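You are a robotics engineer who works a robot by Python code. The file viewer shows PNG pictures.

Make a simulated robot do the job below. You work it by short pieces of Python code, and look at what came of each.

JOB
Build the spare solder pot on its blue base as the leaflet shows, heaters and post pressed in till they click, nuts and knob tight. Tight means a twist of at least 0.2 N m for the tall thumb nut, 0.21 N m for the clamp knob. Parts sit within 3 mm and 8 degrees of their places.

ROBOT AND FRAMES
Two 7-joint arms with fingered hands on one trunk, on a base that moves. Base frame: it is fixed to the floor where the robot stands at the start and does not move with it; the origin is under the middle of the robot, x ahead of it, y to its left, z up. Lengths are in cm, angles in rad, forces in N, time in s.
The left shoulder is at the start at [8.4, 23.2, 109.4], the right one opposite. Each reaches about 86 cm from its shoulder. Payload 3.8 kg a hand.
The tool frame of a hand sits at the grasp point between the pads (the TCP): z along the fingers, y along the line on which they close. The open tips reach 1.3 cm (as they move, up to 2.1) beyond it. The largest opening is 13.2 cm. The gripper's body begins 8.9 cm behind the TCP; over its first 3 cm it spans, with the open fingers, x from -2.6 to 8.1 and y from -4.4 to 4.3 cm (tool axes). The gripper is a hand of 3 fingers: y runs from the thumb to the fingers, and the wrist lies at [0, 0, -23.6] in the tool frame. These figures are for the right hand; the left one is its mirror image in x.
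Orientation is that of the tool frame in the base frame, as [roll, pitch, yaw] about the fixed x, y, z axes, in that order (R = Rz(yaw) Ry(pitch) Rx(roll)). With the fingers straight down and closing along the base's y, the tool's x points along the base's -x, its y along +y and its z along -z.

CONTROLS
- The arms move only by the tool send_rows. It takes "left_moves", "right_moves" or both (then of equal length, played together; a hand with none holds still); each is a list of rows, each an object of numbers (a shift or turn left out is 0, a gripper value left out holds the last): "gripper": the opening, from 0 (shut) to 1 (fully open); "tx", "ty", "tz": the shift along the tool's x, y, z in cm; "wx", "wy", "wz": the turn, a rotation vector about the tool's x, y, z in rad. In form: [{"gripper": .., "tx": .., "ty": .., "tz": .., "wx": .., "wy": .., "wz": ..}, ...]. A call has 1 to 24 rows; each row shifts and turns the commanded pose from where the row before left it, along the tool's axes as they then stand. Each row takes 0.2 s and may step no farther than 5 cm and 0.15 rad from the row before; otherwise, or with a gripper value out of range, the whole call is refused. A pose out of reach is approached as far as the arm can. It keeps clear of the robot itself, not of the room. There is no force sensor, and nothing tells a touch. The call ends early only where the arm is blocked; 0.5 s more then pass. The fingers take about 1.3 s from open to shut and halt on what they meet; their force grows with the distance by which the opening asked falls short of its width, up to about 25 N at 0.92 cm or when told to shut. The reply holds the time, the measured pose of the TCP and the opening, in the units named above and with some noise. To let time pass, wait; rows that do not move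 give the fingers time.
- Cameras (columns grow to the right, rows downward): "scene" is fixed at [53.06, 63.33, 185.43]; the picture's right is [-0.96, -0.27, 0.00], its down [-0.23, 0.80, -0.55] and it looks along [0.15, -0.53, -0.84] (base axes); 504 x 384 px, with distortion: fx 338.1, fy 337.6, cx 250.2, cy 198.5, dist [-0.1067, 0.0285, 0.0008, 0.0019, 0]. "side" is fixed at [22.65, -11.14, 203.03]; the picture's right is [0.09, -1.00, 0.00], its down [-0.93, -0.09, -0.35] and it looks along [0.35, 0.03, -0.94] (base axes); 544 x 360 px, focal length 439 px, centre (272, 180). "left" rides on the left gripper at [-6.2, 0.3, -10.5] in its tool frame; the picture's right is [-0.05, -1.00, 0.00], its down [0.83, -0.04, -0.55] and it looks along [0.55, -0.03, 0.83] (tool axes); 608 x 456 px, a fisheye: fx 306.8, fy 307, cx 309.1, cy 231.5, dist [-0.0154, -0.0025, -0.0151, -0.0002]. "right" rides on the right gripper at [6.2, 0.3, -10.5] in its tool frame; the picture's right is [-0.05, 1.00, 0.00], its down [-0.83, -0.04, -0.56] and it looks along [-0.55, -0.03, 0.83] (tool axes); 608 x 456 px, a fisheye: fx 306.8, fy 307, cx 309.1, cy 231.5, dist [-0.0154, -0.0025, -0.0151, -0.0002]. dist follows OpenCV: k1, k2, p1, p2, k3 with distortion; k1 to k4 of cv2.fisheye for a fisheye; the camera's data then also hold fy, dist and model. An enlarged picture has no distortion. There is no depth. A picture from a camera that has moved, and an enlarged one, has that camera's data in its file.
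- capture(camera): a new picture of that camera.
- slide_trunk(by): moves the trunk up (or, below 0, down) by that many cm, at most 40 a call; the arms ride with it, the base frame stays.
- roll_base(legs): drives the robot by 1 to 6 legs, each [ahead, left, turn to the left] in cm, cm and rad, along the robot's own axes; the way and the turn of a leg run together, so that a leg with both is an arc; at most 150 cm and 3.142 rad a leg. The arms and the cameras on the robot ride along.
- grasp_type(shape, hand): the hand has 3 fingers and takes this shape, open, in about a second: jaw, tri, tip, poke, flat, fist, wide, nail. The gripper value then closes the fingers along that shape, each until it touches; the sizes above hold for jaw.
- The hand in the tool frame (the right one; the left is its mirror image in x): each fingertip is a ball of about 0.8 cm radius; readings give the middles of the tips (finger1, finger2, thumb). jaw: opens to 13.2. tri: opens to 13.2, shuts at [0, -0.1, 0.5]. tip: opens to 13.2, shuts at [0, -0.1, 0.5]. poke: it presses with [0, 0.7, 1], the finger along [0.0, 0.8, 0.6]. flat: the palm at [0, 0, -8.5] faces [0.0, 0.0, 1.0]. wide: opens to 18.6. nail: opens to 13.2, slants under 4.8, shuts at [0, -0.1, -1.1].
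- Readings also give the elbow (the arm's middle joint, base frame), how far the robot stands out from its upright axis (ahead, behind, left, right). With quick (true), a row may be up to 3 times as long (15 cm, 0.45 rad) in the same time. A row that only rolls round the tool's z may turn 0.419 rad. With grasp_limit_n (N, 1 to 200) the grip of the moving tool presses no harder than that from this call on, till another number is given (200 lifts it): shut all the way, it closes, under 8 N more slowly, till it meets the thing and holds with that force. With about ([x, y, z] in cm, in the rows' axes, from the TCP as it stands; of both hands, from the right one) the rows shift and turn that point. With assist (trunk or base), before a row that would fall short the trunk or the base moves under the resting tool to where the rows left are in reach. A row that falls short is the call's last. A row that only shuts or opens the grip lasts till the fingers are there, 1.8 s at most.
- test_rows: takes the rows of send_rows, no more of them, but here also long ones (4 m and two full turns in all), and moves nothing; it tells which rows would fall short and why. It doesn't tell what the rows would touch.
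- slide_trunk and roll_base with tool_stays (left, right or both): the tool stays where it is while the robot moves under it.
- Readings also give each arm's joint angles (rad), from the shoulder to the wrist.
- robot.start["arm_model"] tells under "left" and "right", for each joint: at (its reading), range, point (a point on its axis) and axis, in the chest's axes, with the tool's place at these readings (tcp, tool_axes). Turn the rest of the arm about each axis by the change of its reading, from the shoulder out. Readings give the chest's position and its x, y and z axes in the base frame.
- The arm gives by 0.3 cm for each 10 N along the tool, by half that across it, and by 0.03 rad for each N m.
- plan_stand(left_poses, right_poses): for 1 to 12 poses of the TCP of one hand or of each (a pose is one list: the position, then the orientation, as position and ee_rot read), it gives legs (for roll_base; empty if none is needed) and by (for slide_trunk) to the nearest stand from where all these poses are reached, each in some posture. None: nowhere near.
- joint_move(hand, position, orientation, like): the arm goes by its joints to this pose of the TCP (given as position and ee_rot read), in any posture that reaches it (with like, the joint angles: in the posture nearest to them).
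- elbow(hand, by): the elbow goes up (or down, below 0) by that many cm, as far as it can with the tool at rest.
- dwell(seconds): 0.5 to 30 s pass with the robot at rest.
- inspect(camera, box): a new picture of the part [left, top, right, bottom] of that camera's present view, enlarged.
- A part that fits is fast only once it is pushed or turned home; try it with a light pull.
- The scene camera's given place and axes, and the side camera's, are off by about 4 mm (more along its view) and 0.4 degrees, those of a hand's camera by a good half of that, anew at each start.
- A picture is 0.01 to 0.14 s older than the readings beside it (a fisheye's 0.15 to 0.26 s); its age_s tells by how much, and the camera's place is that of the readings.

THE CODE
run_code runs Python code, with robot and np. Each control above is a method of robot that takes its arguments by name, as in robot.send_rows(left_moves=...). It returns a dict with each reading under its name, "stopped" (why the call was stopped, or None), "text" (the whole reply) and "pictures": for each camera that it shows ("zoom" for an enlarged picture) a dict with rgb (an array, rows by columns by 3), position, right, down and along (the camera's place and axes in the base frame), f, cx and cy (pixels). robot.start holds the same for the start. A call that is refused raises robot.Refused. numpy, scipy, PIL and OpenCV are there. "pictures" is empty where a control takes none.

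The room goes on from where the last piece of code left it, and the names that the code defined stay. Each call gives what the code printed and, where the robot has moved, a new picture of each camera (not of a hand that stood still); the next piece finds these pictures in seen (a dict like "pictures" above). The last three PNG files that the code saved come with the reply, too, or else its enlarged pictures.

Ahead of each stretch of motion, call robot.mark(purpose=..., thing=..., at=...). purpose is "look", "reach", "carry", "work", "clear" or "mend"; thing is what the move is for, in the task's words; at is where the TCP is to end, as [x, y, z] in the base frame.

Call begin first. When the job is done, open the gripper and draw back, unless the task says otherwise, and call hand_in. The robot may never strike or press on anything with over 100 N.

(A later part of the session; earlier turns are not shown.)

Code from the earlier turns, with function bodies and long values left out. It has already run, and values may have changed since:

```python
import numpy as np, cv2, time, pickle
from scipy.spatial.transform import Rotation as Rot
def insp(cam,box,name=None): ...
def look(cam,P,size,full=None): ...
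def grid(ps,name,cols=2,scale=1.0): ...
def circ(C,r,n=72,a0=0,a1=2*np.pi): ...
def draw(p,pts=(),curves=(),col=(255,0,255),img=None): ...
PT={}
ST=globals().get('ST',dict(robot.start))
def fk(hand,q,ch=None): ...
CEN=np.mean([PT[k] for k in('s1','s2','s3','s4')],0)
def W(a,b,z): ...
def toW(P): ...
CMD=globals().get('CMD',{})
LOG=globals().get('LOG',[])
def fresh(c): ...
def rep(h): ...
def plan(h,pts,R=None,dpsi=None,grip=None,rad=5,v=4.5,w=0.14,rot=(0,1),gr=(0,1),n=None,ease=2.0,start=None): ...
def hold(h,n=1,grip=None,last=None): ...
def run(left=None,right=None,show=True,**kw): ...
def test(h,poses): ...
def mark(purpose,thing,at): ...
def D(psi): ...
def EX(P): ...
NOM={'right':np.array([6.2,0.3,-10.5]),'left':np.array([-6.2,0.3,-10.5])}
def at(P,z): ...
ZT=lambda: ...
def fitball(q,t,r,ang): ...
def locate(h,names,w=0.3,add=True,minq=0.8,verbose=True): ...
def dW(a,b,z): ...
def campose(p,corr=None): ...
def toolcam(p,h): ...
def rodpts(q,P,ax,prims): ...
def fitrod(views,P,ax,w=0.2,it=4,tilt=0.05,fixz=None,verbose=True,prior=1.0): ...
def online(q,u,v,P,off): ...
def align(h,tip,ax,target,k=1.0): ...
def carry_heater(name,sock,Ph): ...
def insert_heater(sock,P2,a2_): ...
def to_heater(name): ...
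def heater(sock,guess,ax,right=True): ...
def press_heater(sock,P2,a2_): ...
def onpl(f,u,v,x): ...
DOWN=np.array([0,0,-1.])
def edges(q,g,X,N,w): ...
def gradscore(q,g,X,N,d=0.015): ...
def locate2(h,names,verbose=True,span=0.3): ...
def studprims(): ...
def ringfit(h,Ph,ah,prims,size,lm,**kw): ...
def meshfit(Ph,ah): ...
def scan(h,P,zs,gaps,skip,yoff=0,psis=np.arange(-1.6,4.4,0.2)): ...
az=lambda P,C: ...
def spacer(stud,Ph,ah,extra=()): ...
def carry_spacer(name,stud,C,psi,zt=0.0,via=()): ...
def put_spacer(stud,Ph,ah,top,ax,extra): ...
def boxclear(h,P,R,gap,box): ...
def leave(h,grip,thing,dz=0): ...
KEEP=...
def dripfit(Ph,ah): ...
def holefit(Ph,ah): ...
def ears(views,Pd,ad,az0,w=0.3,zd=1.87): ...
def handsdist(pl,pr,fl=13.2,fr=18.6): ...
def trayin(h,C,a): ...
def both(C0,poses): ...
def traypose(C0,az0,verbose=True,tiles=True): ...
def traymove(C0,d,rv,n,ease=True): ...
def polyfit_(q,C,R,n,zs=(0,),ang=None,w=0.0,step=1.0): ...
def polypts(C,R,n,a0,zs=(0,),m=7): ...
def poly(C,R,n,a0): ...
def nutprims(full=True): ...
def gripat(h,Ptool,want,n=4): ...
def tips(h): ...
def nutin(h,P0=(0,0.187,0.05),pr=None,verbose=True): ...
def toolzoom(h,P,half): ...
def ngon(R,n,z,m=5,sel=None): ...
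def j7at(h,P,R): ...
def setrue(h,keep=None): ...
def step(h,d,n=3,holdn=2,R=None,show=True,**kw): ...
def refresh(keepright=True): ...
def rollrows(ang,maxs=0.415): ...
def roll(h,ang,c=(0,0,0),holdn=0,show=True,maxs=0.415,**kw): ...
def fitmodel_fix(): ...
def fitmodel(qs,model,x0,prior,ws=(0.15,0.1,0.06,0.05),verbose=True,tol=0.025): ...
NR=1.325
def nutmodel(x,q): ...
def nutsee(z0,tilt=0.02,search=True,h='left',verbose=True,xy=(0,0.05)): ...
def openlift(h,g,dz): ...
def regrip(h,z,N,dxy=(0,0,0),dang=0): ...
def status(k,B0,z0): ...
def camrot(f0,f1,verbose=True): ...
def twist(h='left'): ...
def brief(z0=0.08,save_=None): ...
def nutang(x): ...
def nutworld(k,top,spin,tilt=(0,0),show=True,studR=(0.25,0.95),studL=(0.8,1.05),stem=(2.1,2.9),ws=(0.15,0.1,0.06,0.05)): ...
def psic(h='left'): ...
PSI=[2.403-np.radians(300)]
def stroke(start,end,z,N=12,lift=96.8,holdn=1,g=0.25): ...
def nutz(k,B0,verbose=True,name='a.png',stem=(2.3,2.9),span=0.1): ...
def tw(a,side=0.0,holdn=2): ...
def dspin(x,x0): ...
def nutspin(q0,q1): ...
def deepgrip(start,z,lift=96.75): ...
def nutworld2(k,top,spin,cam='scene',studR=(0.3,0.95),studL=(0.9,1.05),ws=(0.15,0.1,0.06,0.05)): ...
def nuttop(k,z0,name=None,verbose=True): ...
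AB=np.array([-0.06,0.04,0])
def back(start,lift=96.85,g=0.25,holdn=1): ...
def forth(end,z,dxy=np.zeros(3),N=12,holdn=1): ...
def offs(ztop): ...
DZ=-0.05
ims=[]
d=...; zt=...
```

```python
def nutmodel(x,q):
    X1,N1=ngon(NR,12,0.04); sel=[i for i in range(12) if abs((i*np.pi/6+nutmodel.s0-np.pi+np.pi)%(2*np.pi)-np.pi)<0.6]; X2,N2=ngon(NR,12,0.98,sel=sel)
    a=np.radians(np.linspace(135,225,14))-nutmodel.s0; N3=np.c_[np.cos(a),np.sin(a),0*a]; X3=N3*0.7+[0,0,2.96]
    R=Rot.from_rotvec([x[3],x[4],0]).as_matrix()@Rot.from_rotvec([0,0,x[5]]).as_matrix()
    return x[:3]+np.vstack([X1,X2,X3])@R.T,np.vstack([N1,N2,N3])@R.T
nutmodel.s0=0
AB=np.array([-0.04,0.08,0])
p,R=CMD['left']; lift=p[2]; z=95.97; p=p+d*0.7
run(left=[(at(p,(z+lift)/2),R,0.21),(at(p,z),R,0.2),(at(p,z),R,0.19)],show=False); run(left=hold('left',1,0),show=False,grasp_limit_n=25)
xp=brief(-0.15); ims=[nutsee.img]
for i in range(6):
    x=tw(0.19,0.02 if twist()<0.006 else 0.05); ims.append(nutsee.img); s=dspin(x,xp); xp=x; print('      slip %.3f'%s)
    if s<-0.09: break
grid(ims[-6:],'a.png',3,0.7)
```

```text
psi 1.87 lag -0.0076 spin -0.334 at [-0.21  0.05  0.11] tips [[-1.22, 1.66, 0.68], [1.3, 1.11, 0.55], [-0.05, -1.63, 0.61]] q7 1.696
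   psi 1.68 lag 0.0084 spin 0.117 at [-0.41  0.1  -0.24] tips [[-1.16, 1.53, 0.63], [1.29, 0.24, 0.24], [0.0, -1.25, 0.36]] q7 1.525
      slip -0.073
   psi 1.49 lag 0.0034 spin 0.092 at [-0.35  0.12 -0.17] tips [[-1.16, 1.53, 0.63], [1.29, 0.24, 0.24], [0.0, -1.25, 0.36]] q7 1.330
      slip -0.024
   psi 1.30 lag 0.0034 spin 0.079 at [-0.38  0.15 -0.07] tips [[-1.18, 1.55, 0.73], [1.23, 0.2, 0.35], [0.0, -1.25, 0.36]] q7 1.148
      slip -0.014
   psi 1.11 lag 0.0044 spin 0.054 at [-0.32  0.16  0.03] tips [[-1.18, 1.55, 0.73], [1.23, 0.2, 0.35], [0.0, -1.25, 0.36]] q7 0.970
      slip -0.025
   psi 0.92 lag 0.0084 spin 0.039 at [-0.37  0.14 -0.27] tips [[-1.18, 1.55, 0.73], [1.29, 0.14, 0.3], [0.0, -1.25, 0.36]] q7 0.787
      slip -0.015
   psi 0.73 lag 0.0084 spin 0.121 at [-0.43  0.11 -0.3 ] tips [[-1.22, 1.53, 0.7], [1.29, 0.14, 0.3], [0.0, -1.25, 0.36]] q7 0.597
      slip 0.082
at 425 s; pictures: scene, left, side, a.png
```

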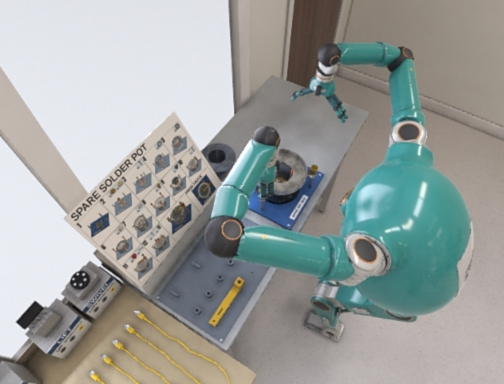

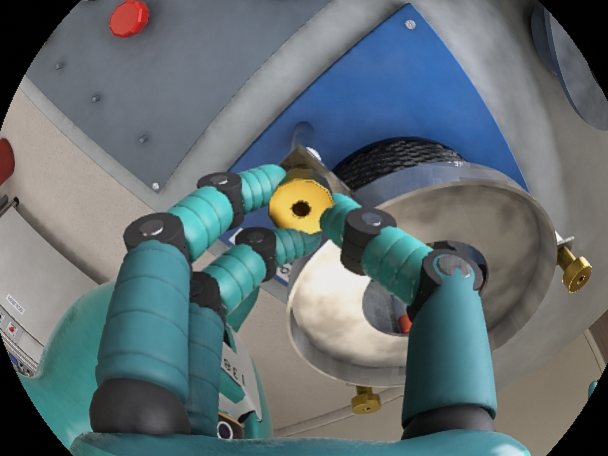

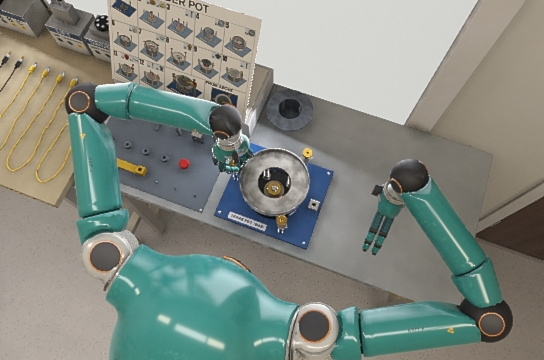

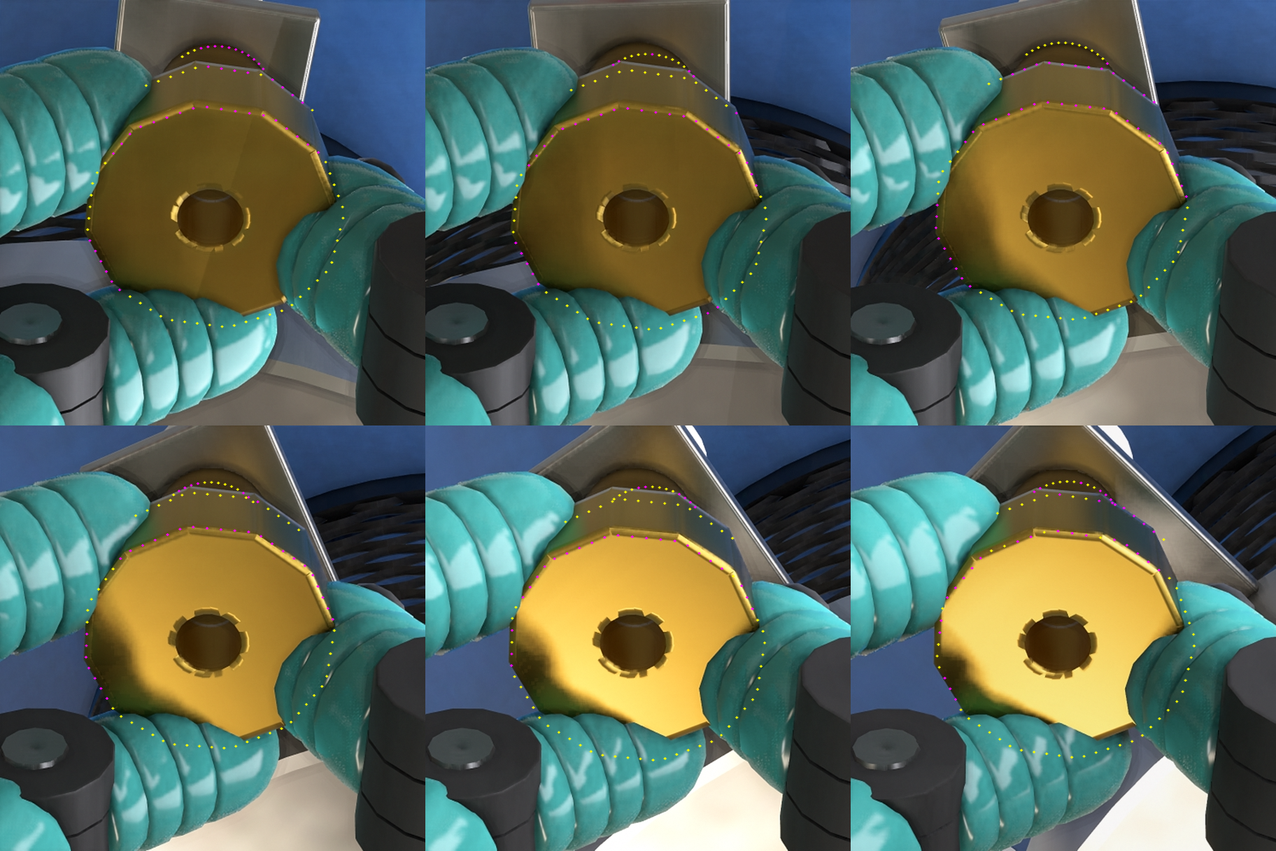

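```python
f0=fresh('left'); t0=twist(); p,R=CMD['left']
run(left=[(p+[0,0,0.1],R,0.2),(p+[0,0,0.5],R,0.26),(p+[0,0,0.5],R,0.26),(p+[0,0,0.5],R,0.26)],show=False); f1=fresh('left'); print('lag',round(t0,4),'->',round(twist(),4)); camrot(f0,f1)
d,x=offs(96.12); ims=[nutsee.img]; print(np.degrees(PSI[0]))
tgtpsi=PSI[0]-x[5]+np.pi/6*np.floor((np.radians(98)-(PSI[0]-x[5]))/(np.pi/6)); print('flats at',np.degrees(tgtpsi))
roll('left',-(tgtpsi-PSI[0]),AB,holdn=2); PSI[0]=tgtpsi
d,x=offs(96.12); ims.append(nutsee.img); zt=nuttop('L',96.15); ims.append(nuttop.img); print(ST['left_fingertips'])
grid(ims,'a.png',3,0.8)
```

```text
lag 0.0084 -> 0.0084
camrot n 102 turn [-0.0027 -0.0119  0.0055] sd 0.0005 shift [0.32 0.53 0.45]
fit good 68/89 x [ 0.294  0.061  0.453  0.004 -0.018 -0.137] sd [0.006 0.002 0.011 0.002 0.002 0.006]
   off [-0.17 -0.17] nut in tool [0.2  0.06 0.3 ] fit z 0.45 spin -0.14
41.682811355086166
flats at 79.55511327867445
left W[ 0.02 11.43 96.54] psi 1.395 tilt [ 0.0015 -0.0029] gap 3.45 | meas-cmd W[-0.34 -0.29  0.07] rot [-0.0029 -0.0015  0.0064] | q [ 2.33  1.1  -1.47  2.04 -1.18  1.49  1.24] t 427.2
fit good 74/89 x [ 0.15   0.142  0.452 -0.019 -0.03  -0.003] sd [0.006 0.003 0.011 0.002 0.001 0.006]
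   off [-0.08 -0.09] nut in tool [0.06 0.14 0.3 ] fit z 0.45 spin -0.00
nut top 96.049 (end -0.081 over the ear) good 0.85 [ 0.03  0.   -0.    0.06 -0.03]
[[-1.17, 2.63, 0.54], [1.23, 2.55, 0.52], [-0.04, -2.62, 0.39]]
at 427 s; pictures: scene, left, side, a.png
```

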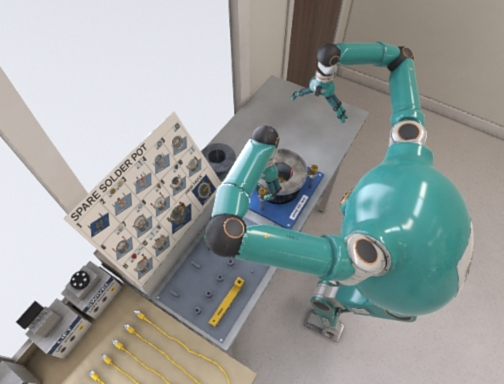

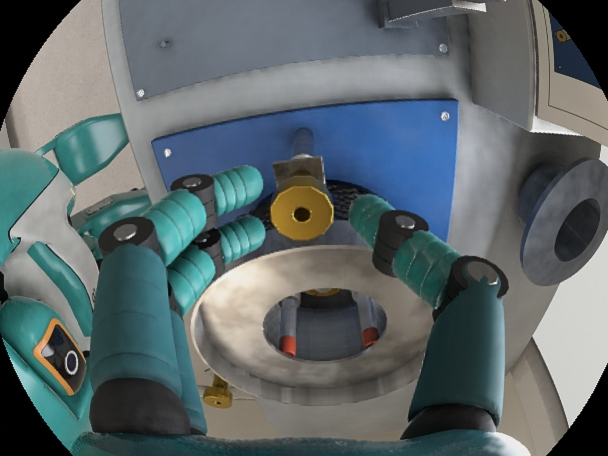

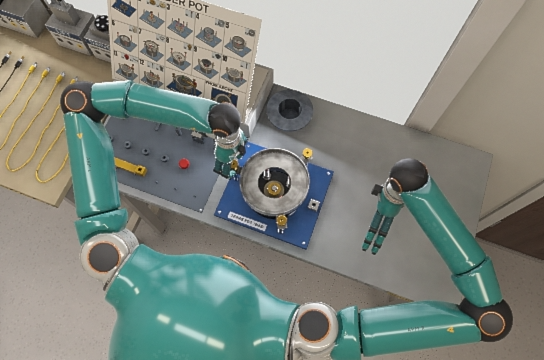

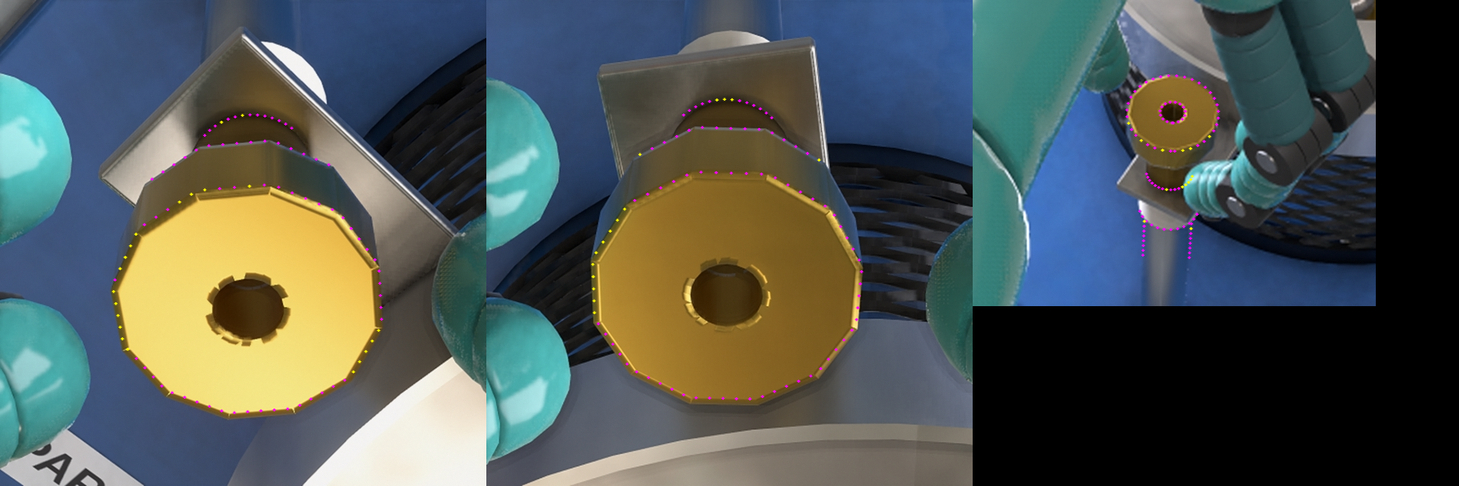

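```python
p,R=CMD['left']; lift=p[2]; z=95.95; p=p+d*0.4
run(left=[(at(p,(z+lift)/2),R,0.21),(at(p,z),R,0.2),(at(p,z),R,0.19)],show=False); run(left=hold('left',1,0),show=False,grasp_limit_n=25)
xp=brief(-0.1); ims=[nutsee.img]
for i in range(4):
    if xp[0]<-0.15 or ST['left_fingertips'][1][1]<0.95: print('grip is going'); break
    x=tw(0.17,0.04); ims.append(nutsee.img); s=dspin(x,xp); xp=x; print('      slip %.3f'%s)
    if s<-0.11: break
grid(ims[-6:],'a.png',3,0.7)
```

```text
psi 1.39 lag 0.0044 spin 0.003 at [ 0.14  0.15 -0.05] tips [[-1.2, 1.62, 0.52], [1.16, 1.61, 0.44], [0.04, -1.71, 0.45]] q7 1.234
   psi 1.22 lag 0.0054 spin -0.199 at [ 0.1   0.09 -0.06] tips [[-1.2, 1.68, 0.5], [1.18, 1.35, 0.52], [0.02, -1.64, 0.38]] q7 1.073
      slip -0.202
at 431 s; pictures: scene, left, side, a.png
```

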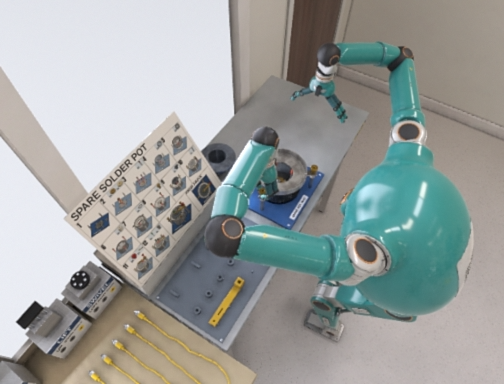

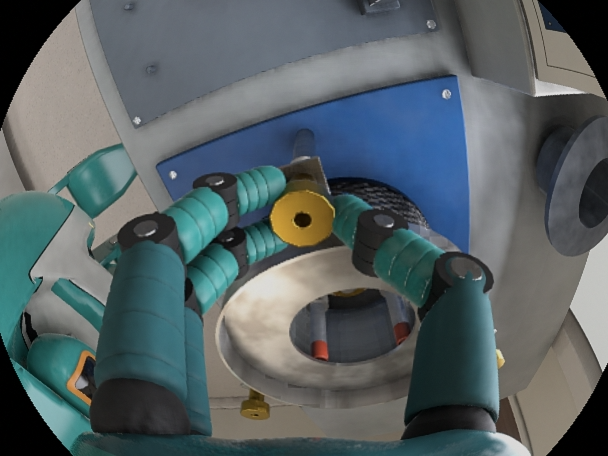

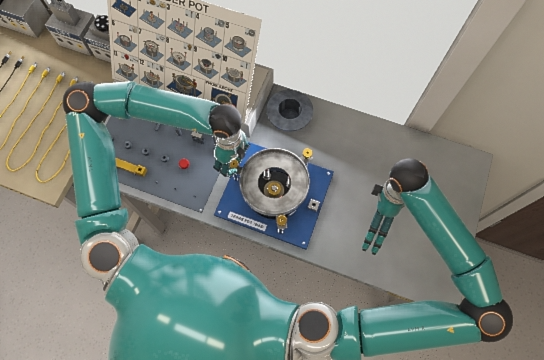

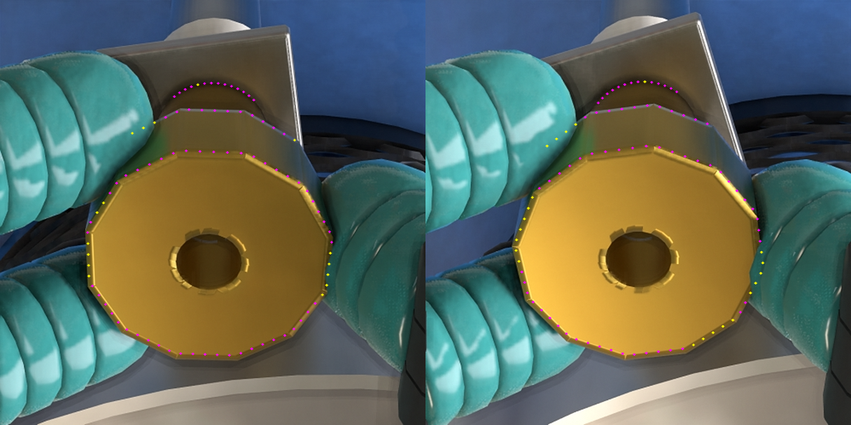

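```python
x=tw(0.14,0.08,holdn=3); print('      slip %.3f'%dspin(x,xp)); ims=[nutsee.img]
f0=fresh('left'); t0=twist(); q0=np.array(ST['left_joint angles'])
p,R=CMD['left']; mark('clear','tall thumb nut',p+[0,0,3])
run(left=hold('left',1,0.24),show=False); f1=fresh('left'); print('lag',round(t0,4),'->',round(twist(),4),(np.array(ST['left_joint angles'])-q0).round(3)); xr=camrot(f0,f1)
x2=brief(-0.1); ims.append(nutsee.img); grid(ims,'a.png',2)
pp,RR,ax,pt=fk('left',q0); print('axes',ax.round(2),'points',pt.round(1),pp.round(1))
for i,l in enumerate(LOG):
    if i and 'left_joint angles' in l and l['time']>275 and l['left_finger_gap']-LOG[i-1]['left_finger_gap']>0.4:
        print(round(l['time'],1),(np.array(l['left_joint angles'])-LOG[i-1]['left_joint angles']).round(3),(np.array(l['left_position'])-LOG[i-1]['left_position']).round(2))
```

```text
psi 1.08 lag 0.0084 spin 0.247 at [ 0.14  0.09 -0.09] tips [[-1.23, 1.61, 0.43], [1.18, 1.35, 0.52], [0.0, -1.6, 0.29]] q7 0.937
      slip -0.078
lag 0.0084 -> 0.0064 [ 0.     0.004  0.     0.001 -0.002  0.004 -0.003]
camrot n 127 turn [ 0.002  -0.0039 -0.0017] sd 0.0002 shift [0.02 0.12 0.03]
   psi 1.08 lag 0.0064 spin 0.225 at [ 0.31  0.06 -0.08] tips [[-1.22, 2.44, 0.48], [1.15, 2.35, 0.47], [-0.03, -2.48, 0.29]] q7 0.934
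axes [[-0.38 -0.89 -0.26]
 [-0.31 -0.15  0.94]
 [-0.88 -0.33 -0.34]
 [ 0.36  0.02 -0.93]
 [ 0.12  0.99  0.06]
 [ 0.99 -0.12 -0.01]
 [ 0.01  0.    1.  ]] points [[ 34.   20.6 106.7]
 [ 38.3  25.5 108.9]
 [ 46.8  28.7 112.2]
 [ 67.6  33.3 120.2]
 [ 69.2  23.4 120.7]
 [ 66.7   3.4 119.4]
 [ 66.7   3.4 113.9]] [66.6  3.3 95.8]
281.2 [ 0.002 -0.002  0.002 -0.005  0.    -0.002  0.   ] [ 0.08 -0.19  0.02]
282.1 [ 0.01  -0.002  0.003 -0.011  0.005  0.007 -0.005] [-0.09 -0.15  0.67]
288.2 [ 0.004 -0.005  0.    -0.009 -0.002 -0.003 -0.007] [ 0.06 -0.19  0.09]
305.7 [ 0.007  0.     0.007 -0.008  0.007  0.005 -0.001] [ 0.01 -0.11  0.46]
315.2 [ 0.007 -0.002  0.003 -0.007  0.003  0.004  0.003] [ 0.19 -0.13  0.44]
324.9 [ 0.007  0.002  0.003 -0.003  0.005  0.001  0.004] [0.15 0.04 0.31]
333.4 [ 0.009  0.     0.005 -0.007  0.005  0.005  0.   ] [ 0.15 -0.02  0.43]
341.6 [ 0.007  0.002  0.005 -0.007  0.006  0.005  0.   ] [ 0.19 -0.2   0.46]
342.9 [ 0.049  0.028 -0.066  0.     0.038 -0.074  0.836] [-0.01  0.06 -0.01]
350.8 [ 0.    -0.002  0.002  0.002  0.004 -0.002 -0.003] [-0.04  0.02 -0.02]
359.4 [ 0.002 -0.004  0.002  0.004  0.007 -0.001  0.   ] [-0.52  0.    0.23]
378.0 [ 0.01  -0.001  0.003 -0.007  0.01   0.005  0.001] [-0.08 -0.13  0.58]
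387.3 [ 0.007  0.     0.003 -0.007  0.003  0.003  0.   ] [ 0.14 -0.03  0.34]
390.8 [ 0.448  0.087 -0.586  0.006  0.184 -0.365  5.452] [ 0.01 -0.12  0.09]
396.8 [ 0.007  0.002  0.003 -0.007  0.007  0.006  0.002] [ 0.06 -0.12  0.33]
405.7 [ 0.009  0.     0.007 -0.005  0.007  0.002  0.001] [-0.02 -0.19  0.57]
408.8 [ 0.357  0.078 -0.463  0.003  0.143 -0.291  4.508] [ 0.18 -0.21 -0.01]
414.2 [ 0.009  0.     0.005 -0.007  0.008  0.005  0.002] [ 0.06 -0.06  0.51]
417.3 [ 0.333  0.072 -0.452  0.007  0.126 -0.288  4.508] [ 0.08  0.02 -0.01]
426.2 [ 0.005  0.007  0.004 -0.007  0.     0.014 -0.009] [0.51 0.39 0.54]
433.0 [ 0.     0.004  0.     0.001 -0.002  0.004 -0.003] [ 0.12  0.09 -0.12]
at 433 s; pictures: scene, left, side, a.png
```

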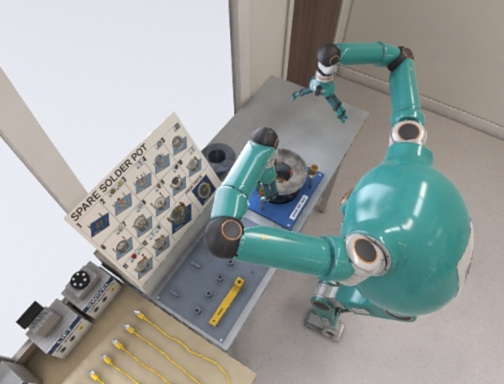

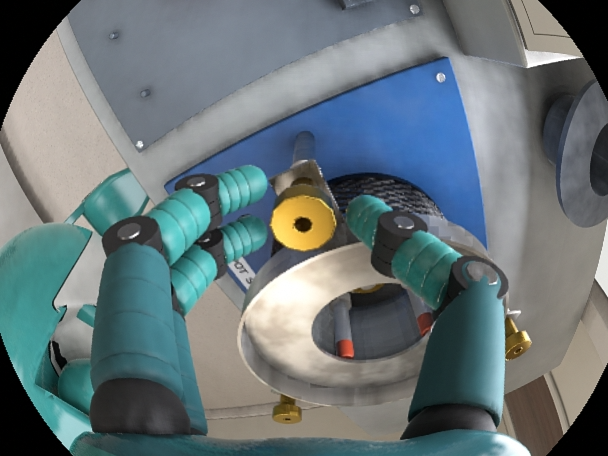

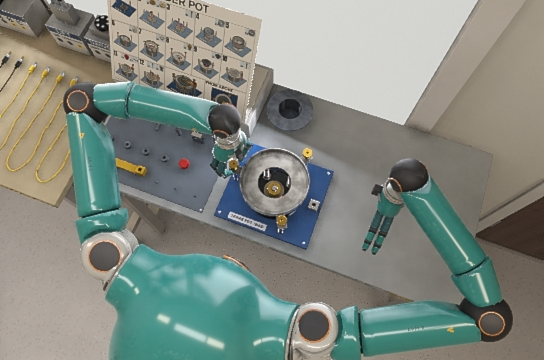

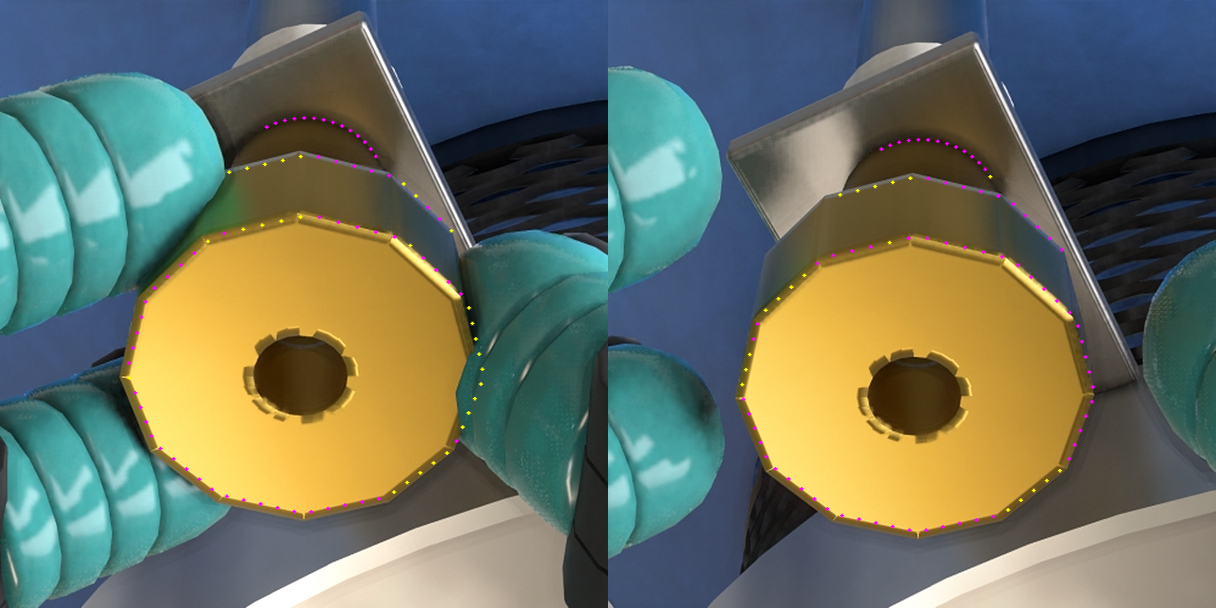

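```python
p,R=CMD['left']; p=p+0.22*R[:,0]; mark('work','tall thumb nut',p)
run(left=[(p,R,0.2)],show=False); run(left=hold('left',1,0),show=False,grasp_limit_n=25)
f0=fresh('left'); xa=brief(-0.1); ims=[nutsee.img]; z0=ST['left_position'][2]
run(left=[(p+[0,0,0.35],R,0),(p+[0,0,0.7],R,0),(p+[0,0,0.7],R,0),(p+[0,0,0.7],R,0)]); f1=fresh('left'); camrot(f0,f1); xb=brief(0.0); ims.append(nutsee.img)
grid(ims,'a.png',2)
```

```text
psi 1.08 lag 0.0034 spin 0.240 at [ 0.07  0.15 -0.1 ] tips [[-1.15, 1.86, 0.42], [1.21, 1.36, 0.52], [0.04, -1.52, 0.35]] q7 0.937
left W[-0.04 11.31 96.01] psi 1.084 tilt [-0.0054  0.0024] gap 1.70 | meas-cmd W[-0.3  -0.27 -0.64] rot [0.0024 0.0054 0.0054] | q [ 2.31  1.09 -1.45  2.04 -1.19  1.5   0.93] t 435.9
camrot n 123 turn [-0.0006  0.0042 -0.0003] sd 0.0002 shift [0.09 0.06 0.12]
   psi 1.08 lag 0.0054 spin 0.211 at [0.08 0.16 0.04] tips [[-1.18, 1.69, 0.31], [1.21, 1.36, 0.52], [0.04, -1.52, 0.35]] q7 0.930
at 436 s; pictures: scene, left, side, a.png
```

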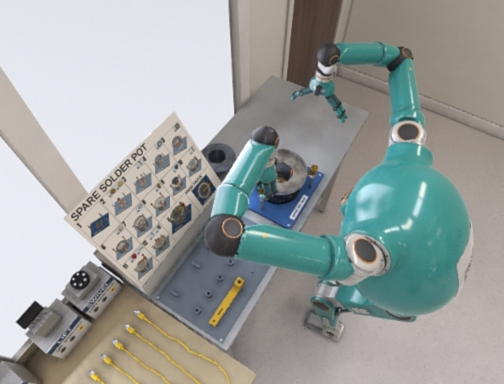

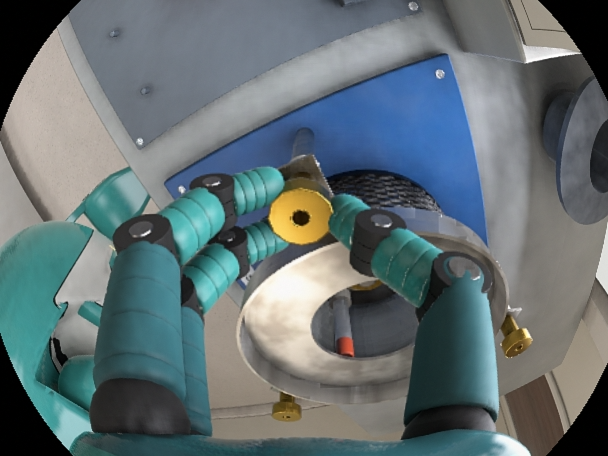

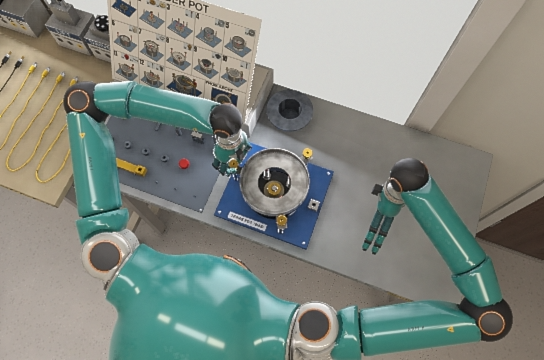

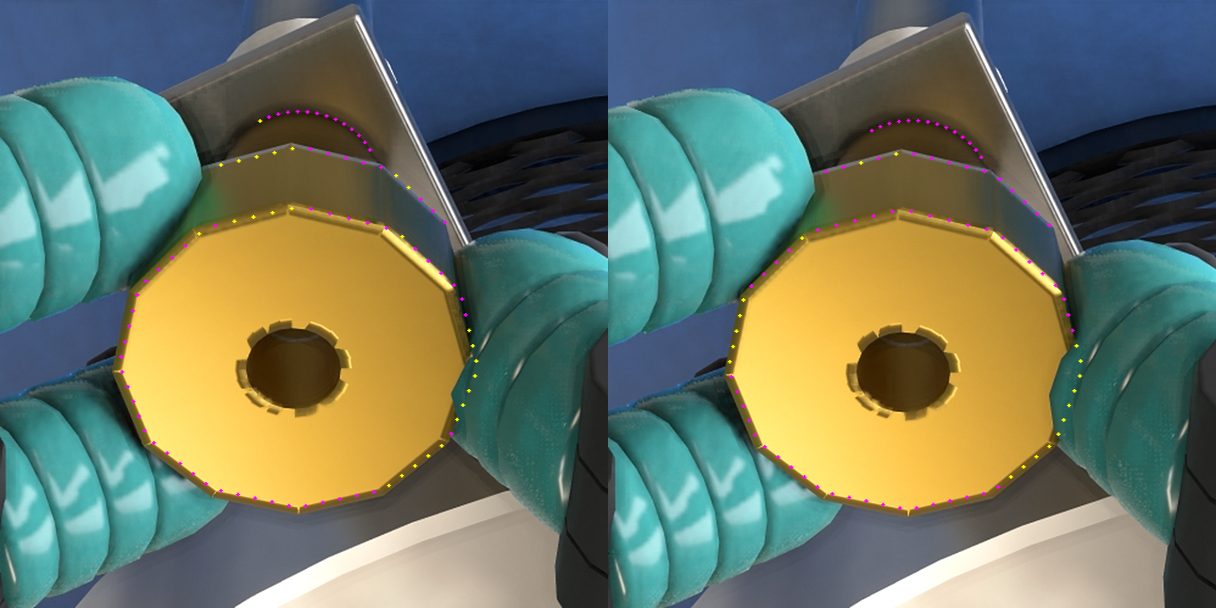

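```python
fresh('left'); ptL,RtL=locate2('left',['shaftL','bFL','bNL'])
Cc=PT['cruc']
KEEP['cruc1']=look('left',Cc-[0,0,3],20); zs=look('side',Cc-[0,0,3],20); zc=look('scene',Cc-[0,0,3],20); fresh('right'); zr=look('right',Cc-[0,0,3],20)
def cd(q): return draw(q,[Cc],[circ(Cc,6.8),circ(Cc,3.4),circ(at(Cc,83.88),4.2)])
grid([cd(KEEP['cruc1']),cd(zs),cd(zc),cd(zr)],'a.png',2,1.1)
```

```text
locate left  shaftL 33/42 bFL 25/30 bNL 21/30 shift [ 0.053  0.057 -0.123 -0.001 -0.002  0.001] true-cmd [-0.121 -0.226 -0.799]
at 436 s; pictures: a.png
```

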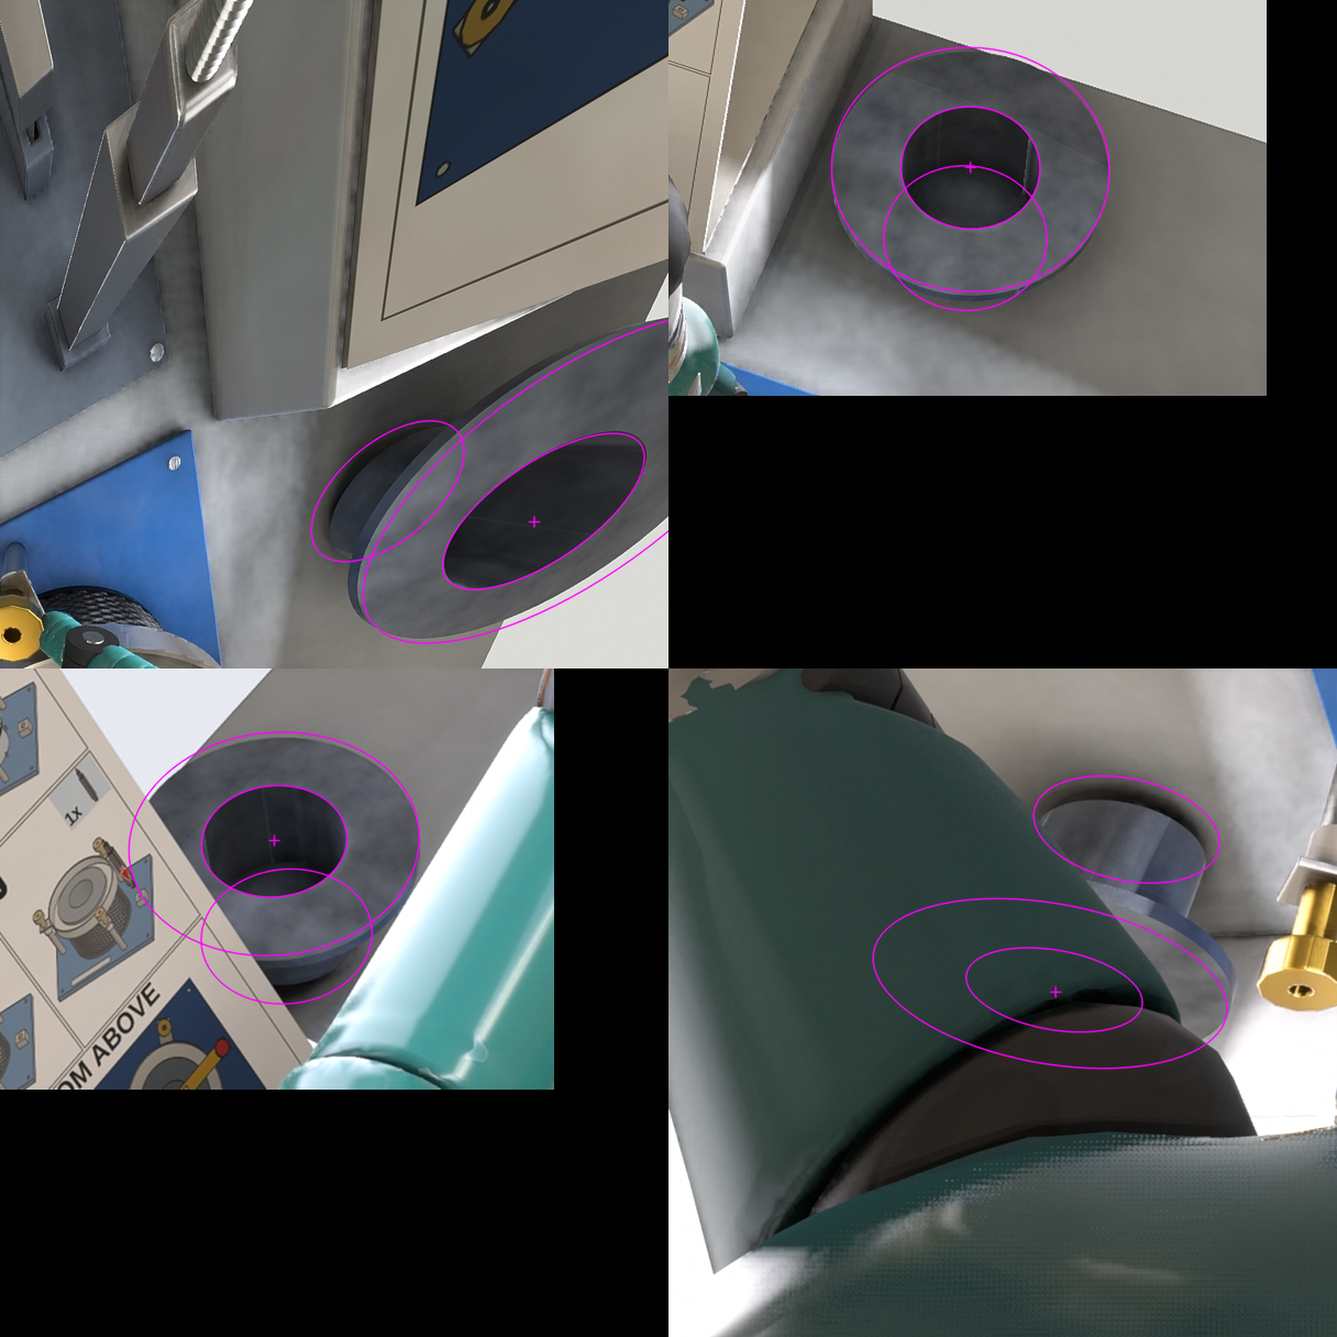

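```python
zr2=look('right',Cc-[0,0,5],11); zl2=look('left',Cc+dW(-3,0,-4.5),11)
qs=[KEEP['cruc1'],zs,zc]
def crumodel(x,q):
    P=Cc+x[:3]
    pr=[('circ',x[3],0,0,355,72),('circ',x[4],x[5],0,355,48),('circ',x[3],x[6],-60,60,20)]
    return rodpts(q,P,DOWN,pr)
x=fitmodel(qs,crumodel,[-0.05,0,-0.1,6.75,3.4,-0.1,0.6],[.5,.5,.5,.3,.3,.3,.3],ws=(0.25,0.15,0.1,0.07),tol=0.05)
print(toW(Cc+x[:3]).round(3)); ims=list(fitmodel.imgs)
grid(ims+[zr2,zl2],'a.png',3,0.85)
```

```text
fit good 359/420 x [-0.002  0.007 -0.396  6.801  3.388 -0.407  0.005] sd [0.002 0.001 0.002 0.001 0.001 0.003 0.004]
[23.575  3.977 90.652]
at 436 s; pictures: a.png
```

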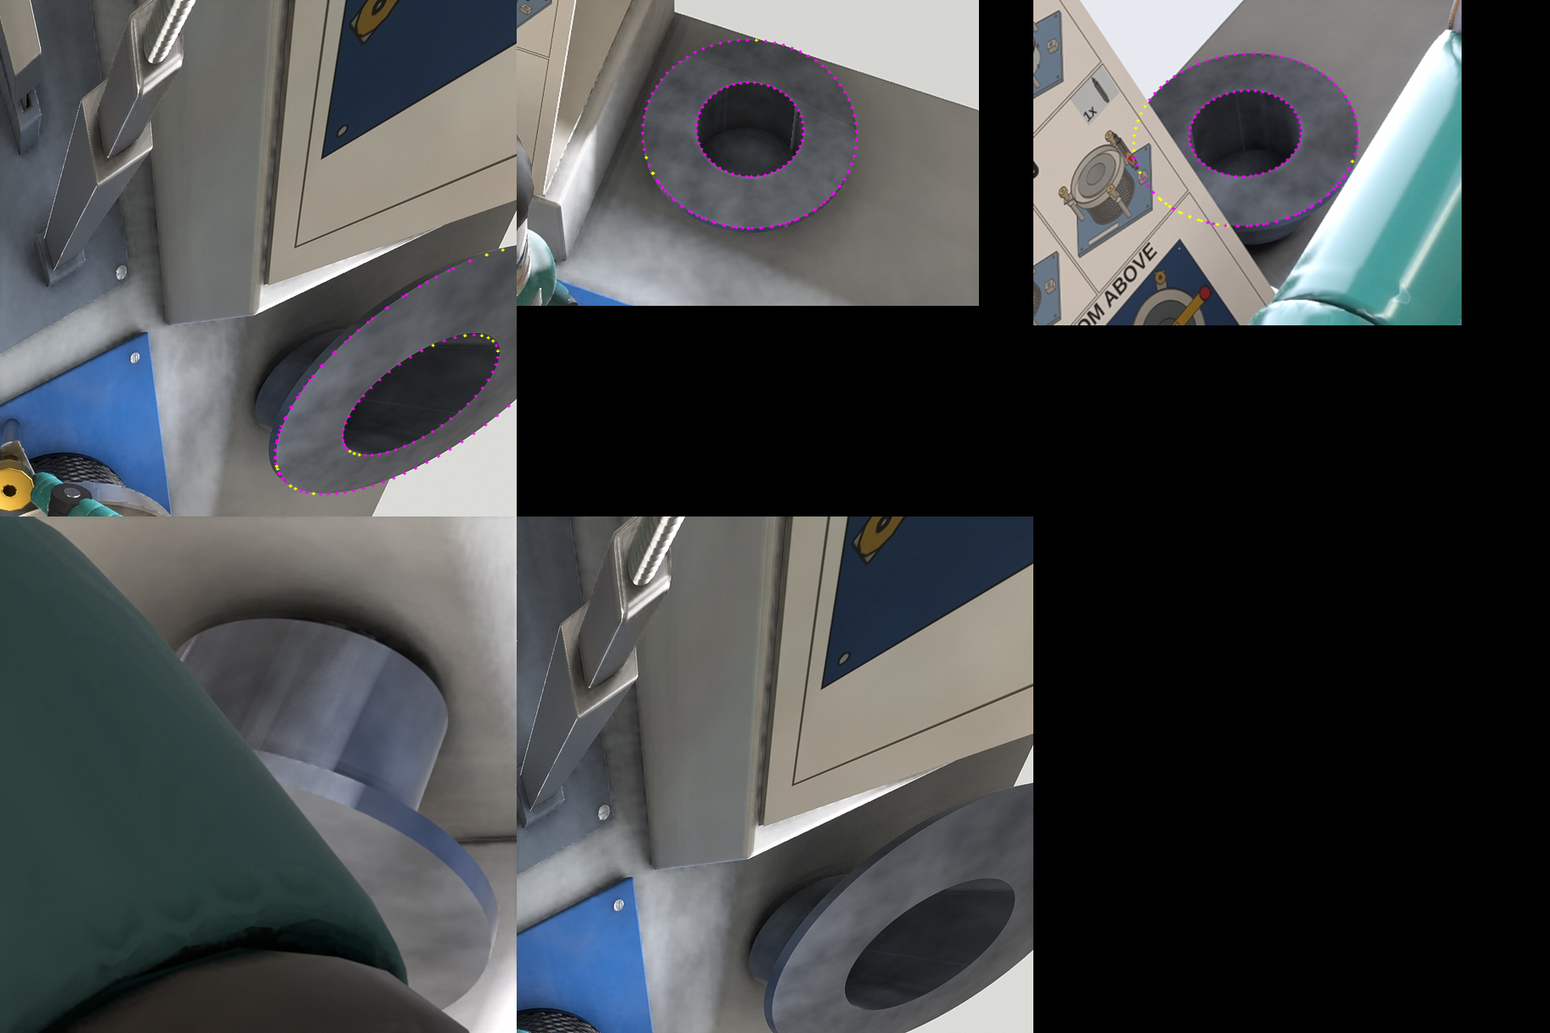

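```python
PT['cruc']=at(Cc+x[:3],91.05); Cc=PT['cruc']
def crum2(x,q):
    pr=[('circ',6.8,0.4+x[0],-60,60,30),('circ',x[1],x[2],-80,80,30),('line',x[1],4.3,5.6,8)]
    return rodpts(q,Cc,DOWN,pr)
x2=fitmodel([zr2,zl2,zc],crum2,[0.6,3.95,6.2],[.3,.3,.6],ws=(0.3,0.15,0.1,0.07),tol=0.05)
fresh('side'); zs2=look('side',Cc,9); zlf=insp('side',[165,45,250,115])
grid(fitmodel.imgs+[zs2,zlf],'a.png',3,0.85)
```

```text
fit good 143/228 x [0.605 3.846 6.213] sd [0.003 0.003 0.004]
at 436 s; pictures: a.png
```

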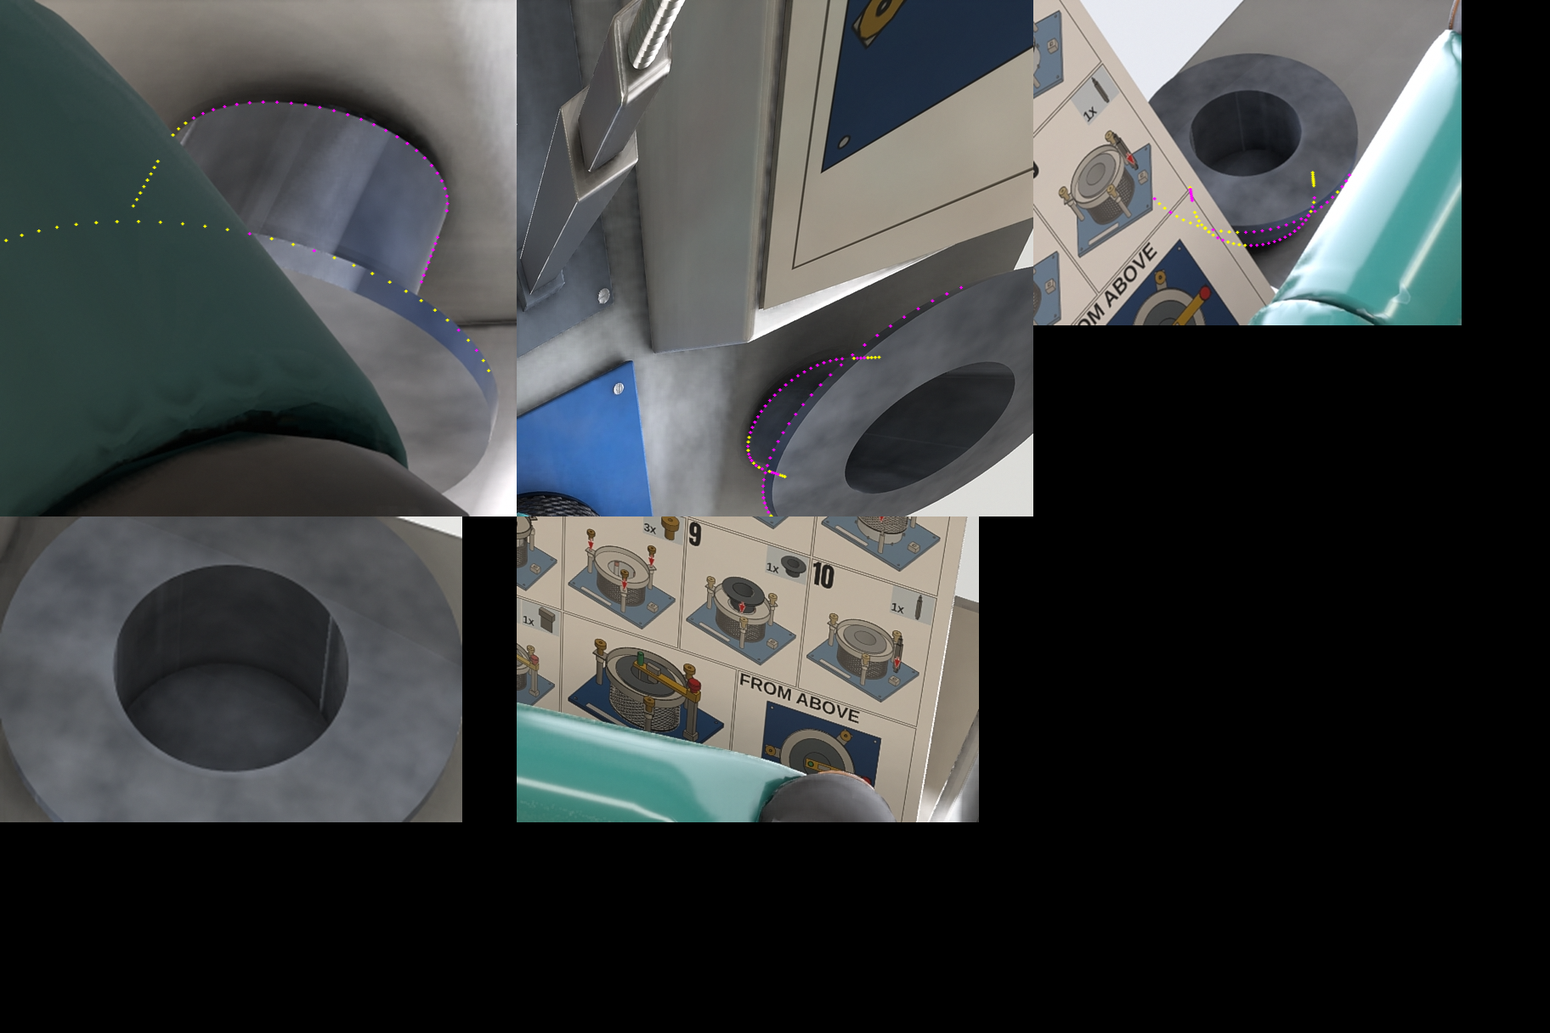

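```python
for h,ps in(('right',np.pi/2),('left',-np.pi/2)):
    p0=CMD[h][0]
    for z in(89.6,94):
        pl=plan(h,[at(p0,102),at(Cc,102 if z<90 else 100),at(Cc,z)],R=D(ps),rad=5,n=12); r=test(h,pl)
        print(j7at(h,at(Cc,z),D(ps)))
print(ST['chest position'],ST['chest axes'],[ (k,v) for k,v in ST.items() if 'stand' in k or 'base' in k])
e=Rot.from_matrix(D(np.pi/2)).as_euler('xyz').tolist()
print(robot.plan_stand(right_poses=[at(Cc,89.6).tolist()+e,at(Cc,96).tolist()+e,W(0,0,102).tolist()+e]))
print(ST['right_fingertips'])
```

```text
right 12 rows: right hand would fall short: row 9, 10 (row 9: the arm is stretched; short by 1.2 cm and 0.0 rad; another posture of the arm reaches the last pose; with assist the robot looks for a place from which the rows are in reach)
right fingertips at the last pose, as now bent (base frame): [[76.8, -8.5, 90.9], [77.5, -6.2, 90.8], [96.9, -12.8, 91.2]]
(array([ 2.16,  0.2 , -1.29,  0.32,  1.59, -1.65, -2.55]), 0.001)
right 12 rows: right hand would fall short: row 10 (row 10: the arm is stretched; short by 0.3 cm and 0.0 rad; the last pose is in reach with the trunk moved by -5.0 cm; with assist the robot looks for a place from which the rows are in reach)
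right fingertips at the last pose, as now bent (base frame): [[76.9, -8.5, 95.3], [77.6, -6.2, 95.2], [97.0, -12.8, 95.6]]
(array([ 2.27,  0.16, -1.52,  0.19,  1.85, -1.68, -2.62]), 0.271)
left 12 rows: every row is in reach
left fingertips at the last pose, as now bent (base frame): [[88.3, -11.9, 89.3], [88.6, -9.5, 89.1], [85.5, -9.9, 89.4]]
(array([ 2.19,  0.42, -1.58,  0.65, -1.27,  1.55, -2.46]), 0.0)
left 12 rows: every row is in reach
left fingertips at the last pose, as now bent (base frame): [[88.3, -11.9, 93.7], [88.6, -9.5, 93.5], [85.5, -9.9, 93.8]]
(array([ 2.26,  0.4 , -1.56,  0.57, -1.25,  1.63, -2.5 ]), 0.0)
[27.62, 4.1, 107.43] [[0.8621, -0.2346, -0.4493], [0.2627, 0.9649, 0.0003], [0.4334, -0.1183, 0.8934]] [('stands out', [53.0, 28.0, 44.7, 58.7])]
{'stopped': None, 'text': 'legs: [[7.5, 0.0, 0.0], [0.0, 0.0, 0.262]]\nby: 0.0', 'legs': [[7.5, 0.0, 0.0], [0.0, 0.0, 0.262]], 'by': 0.0, 'pictures': {}}
[[1.31, 10.25, -1.26], [-1.19, 10.2, -1.25], [-0.02, -10.15, -1.62]]
at 436 s; pictures: scene, side
```

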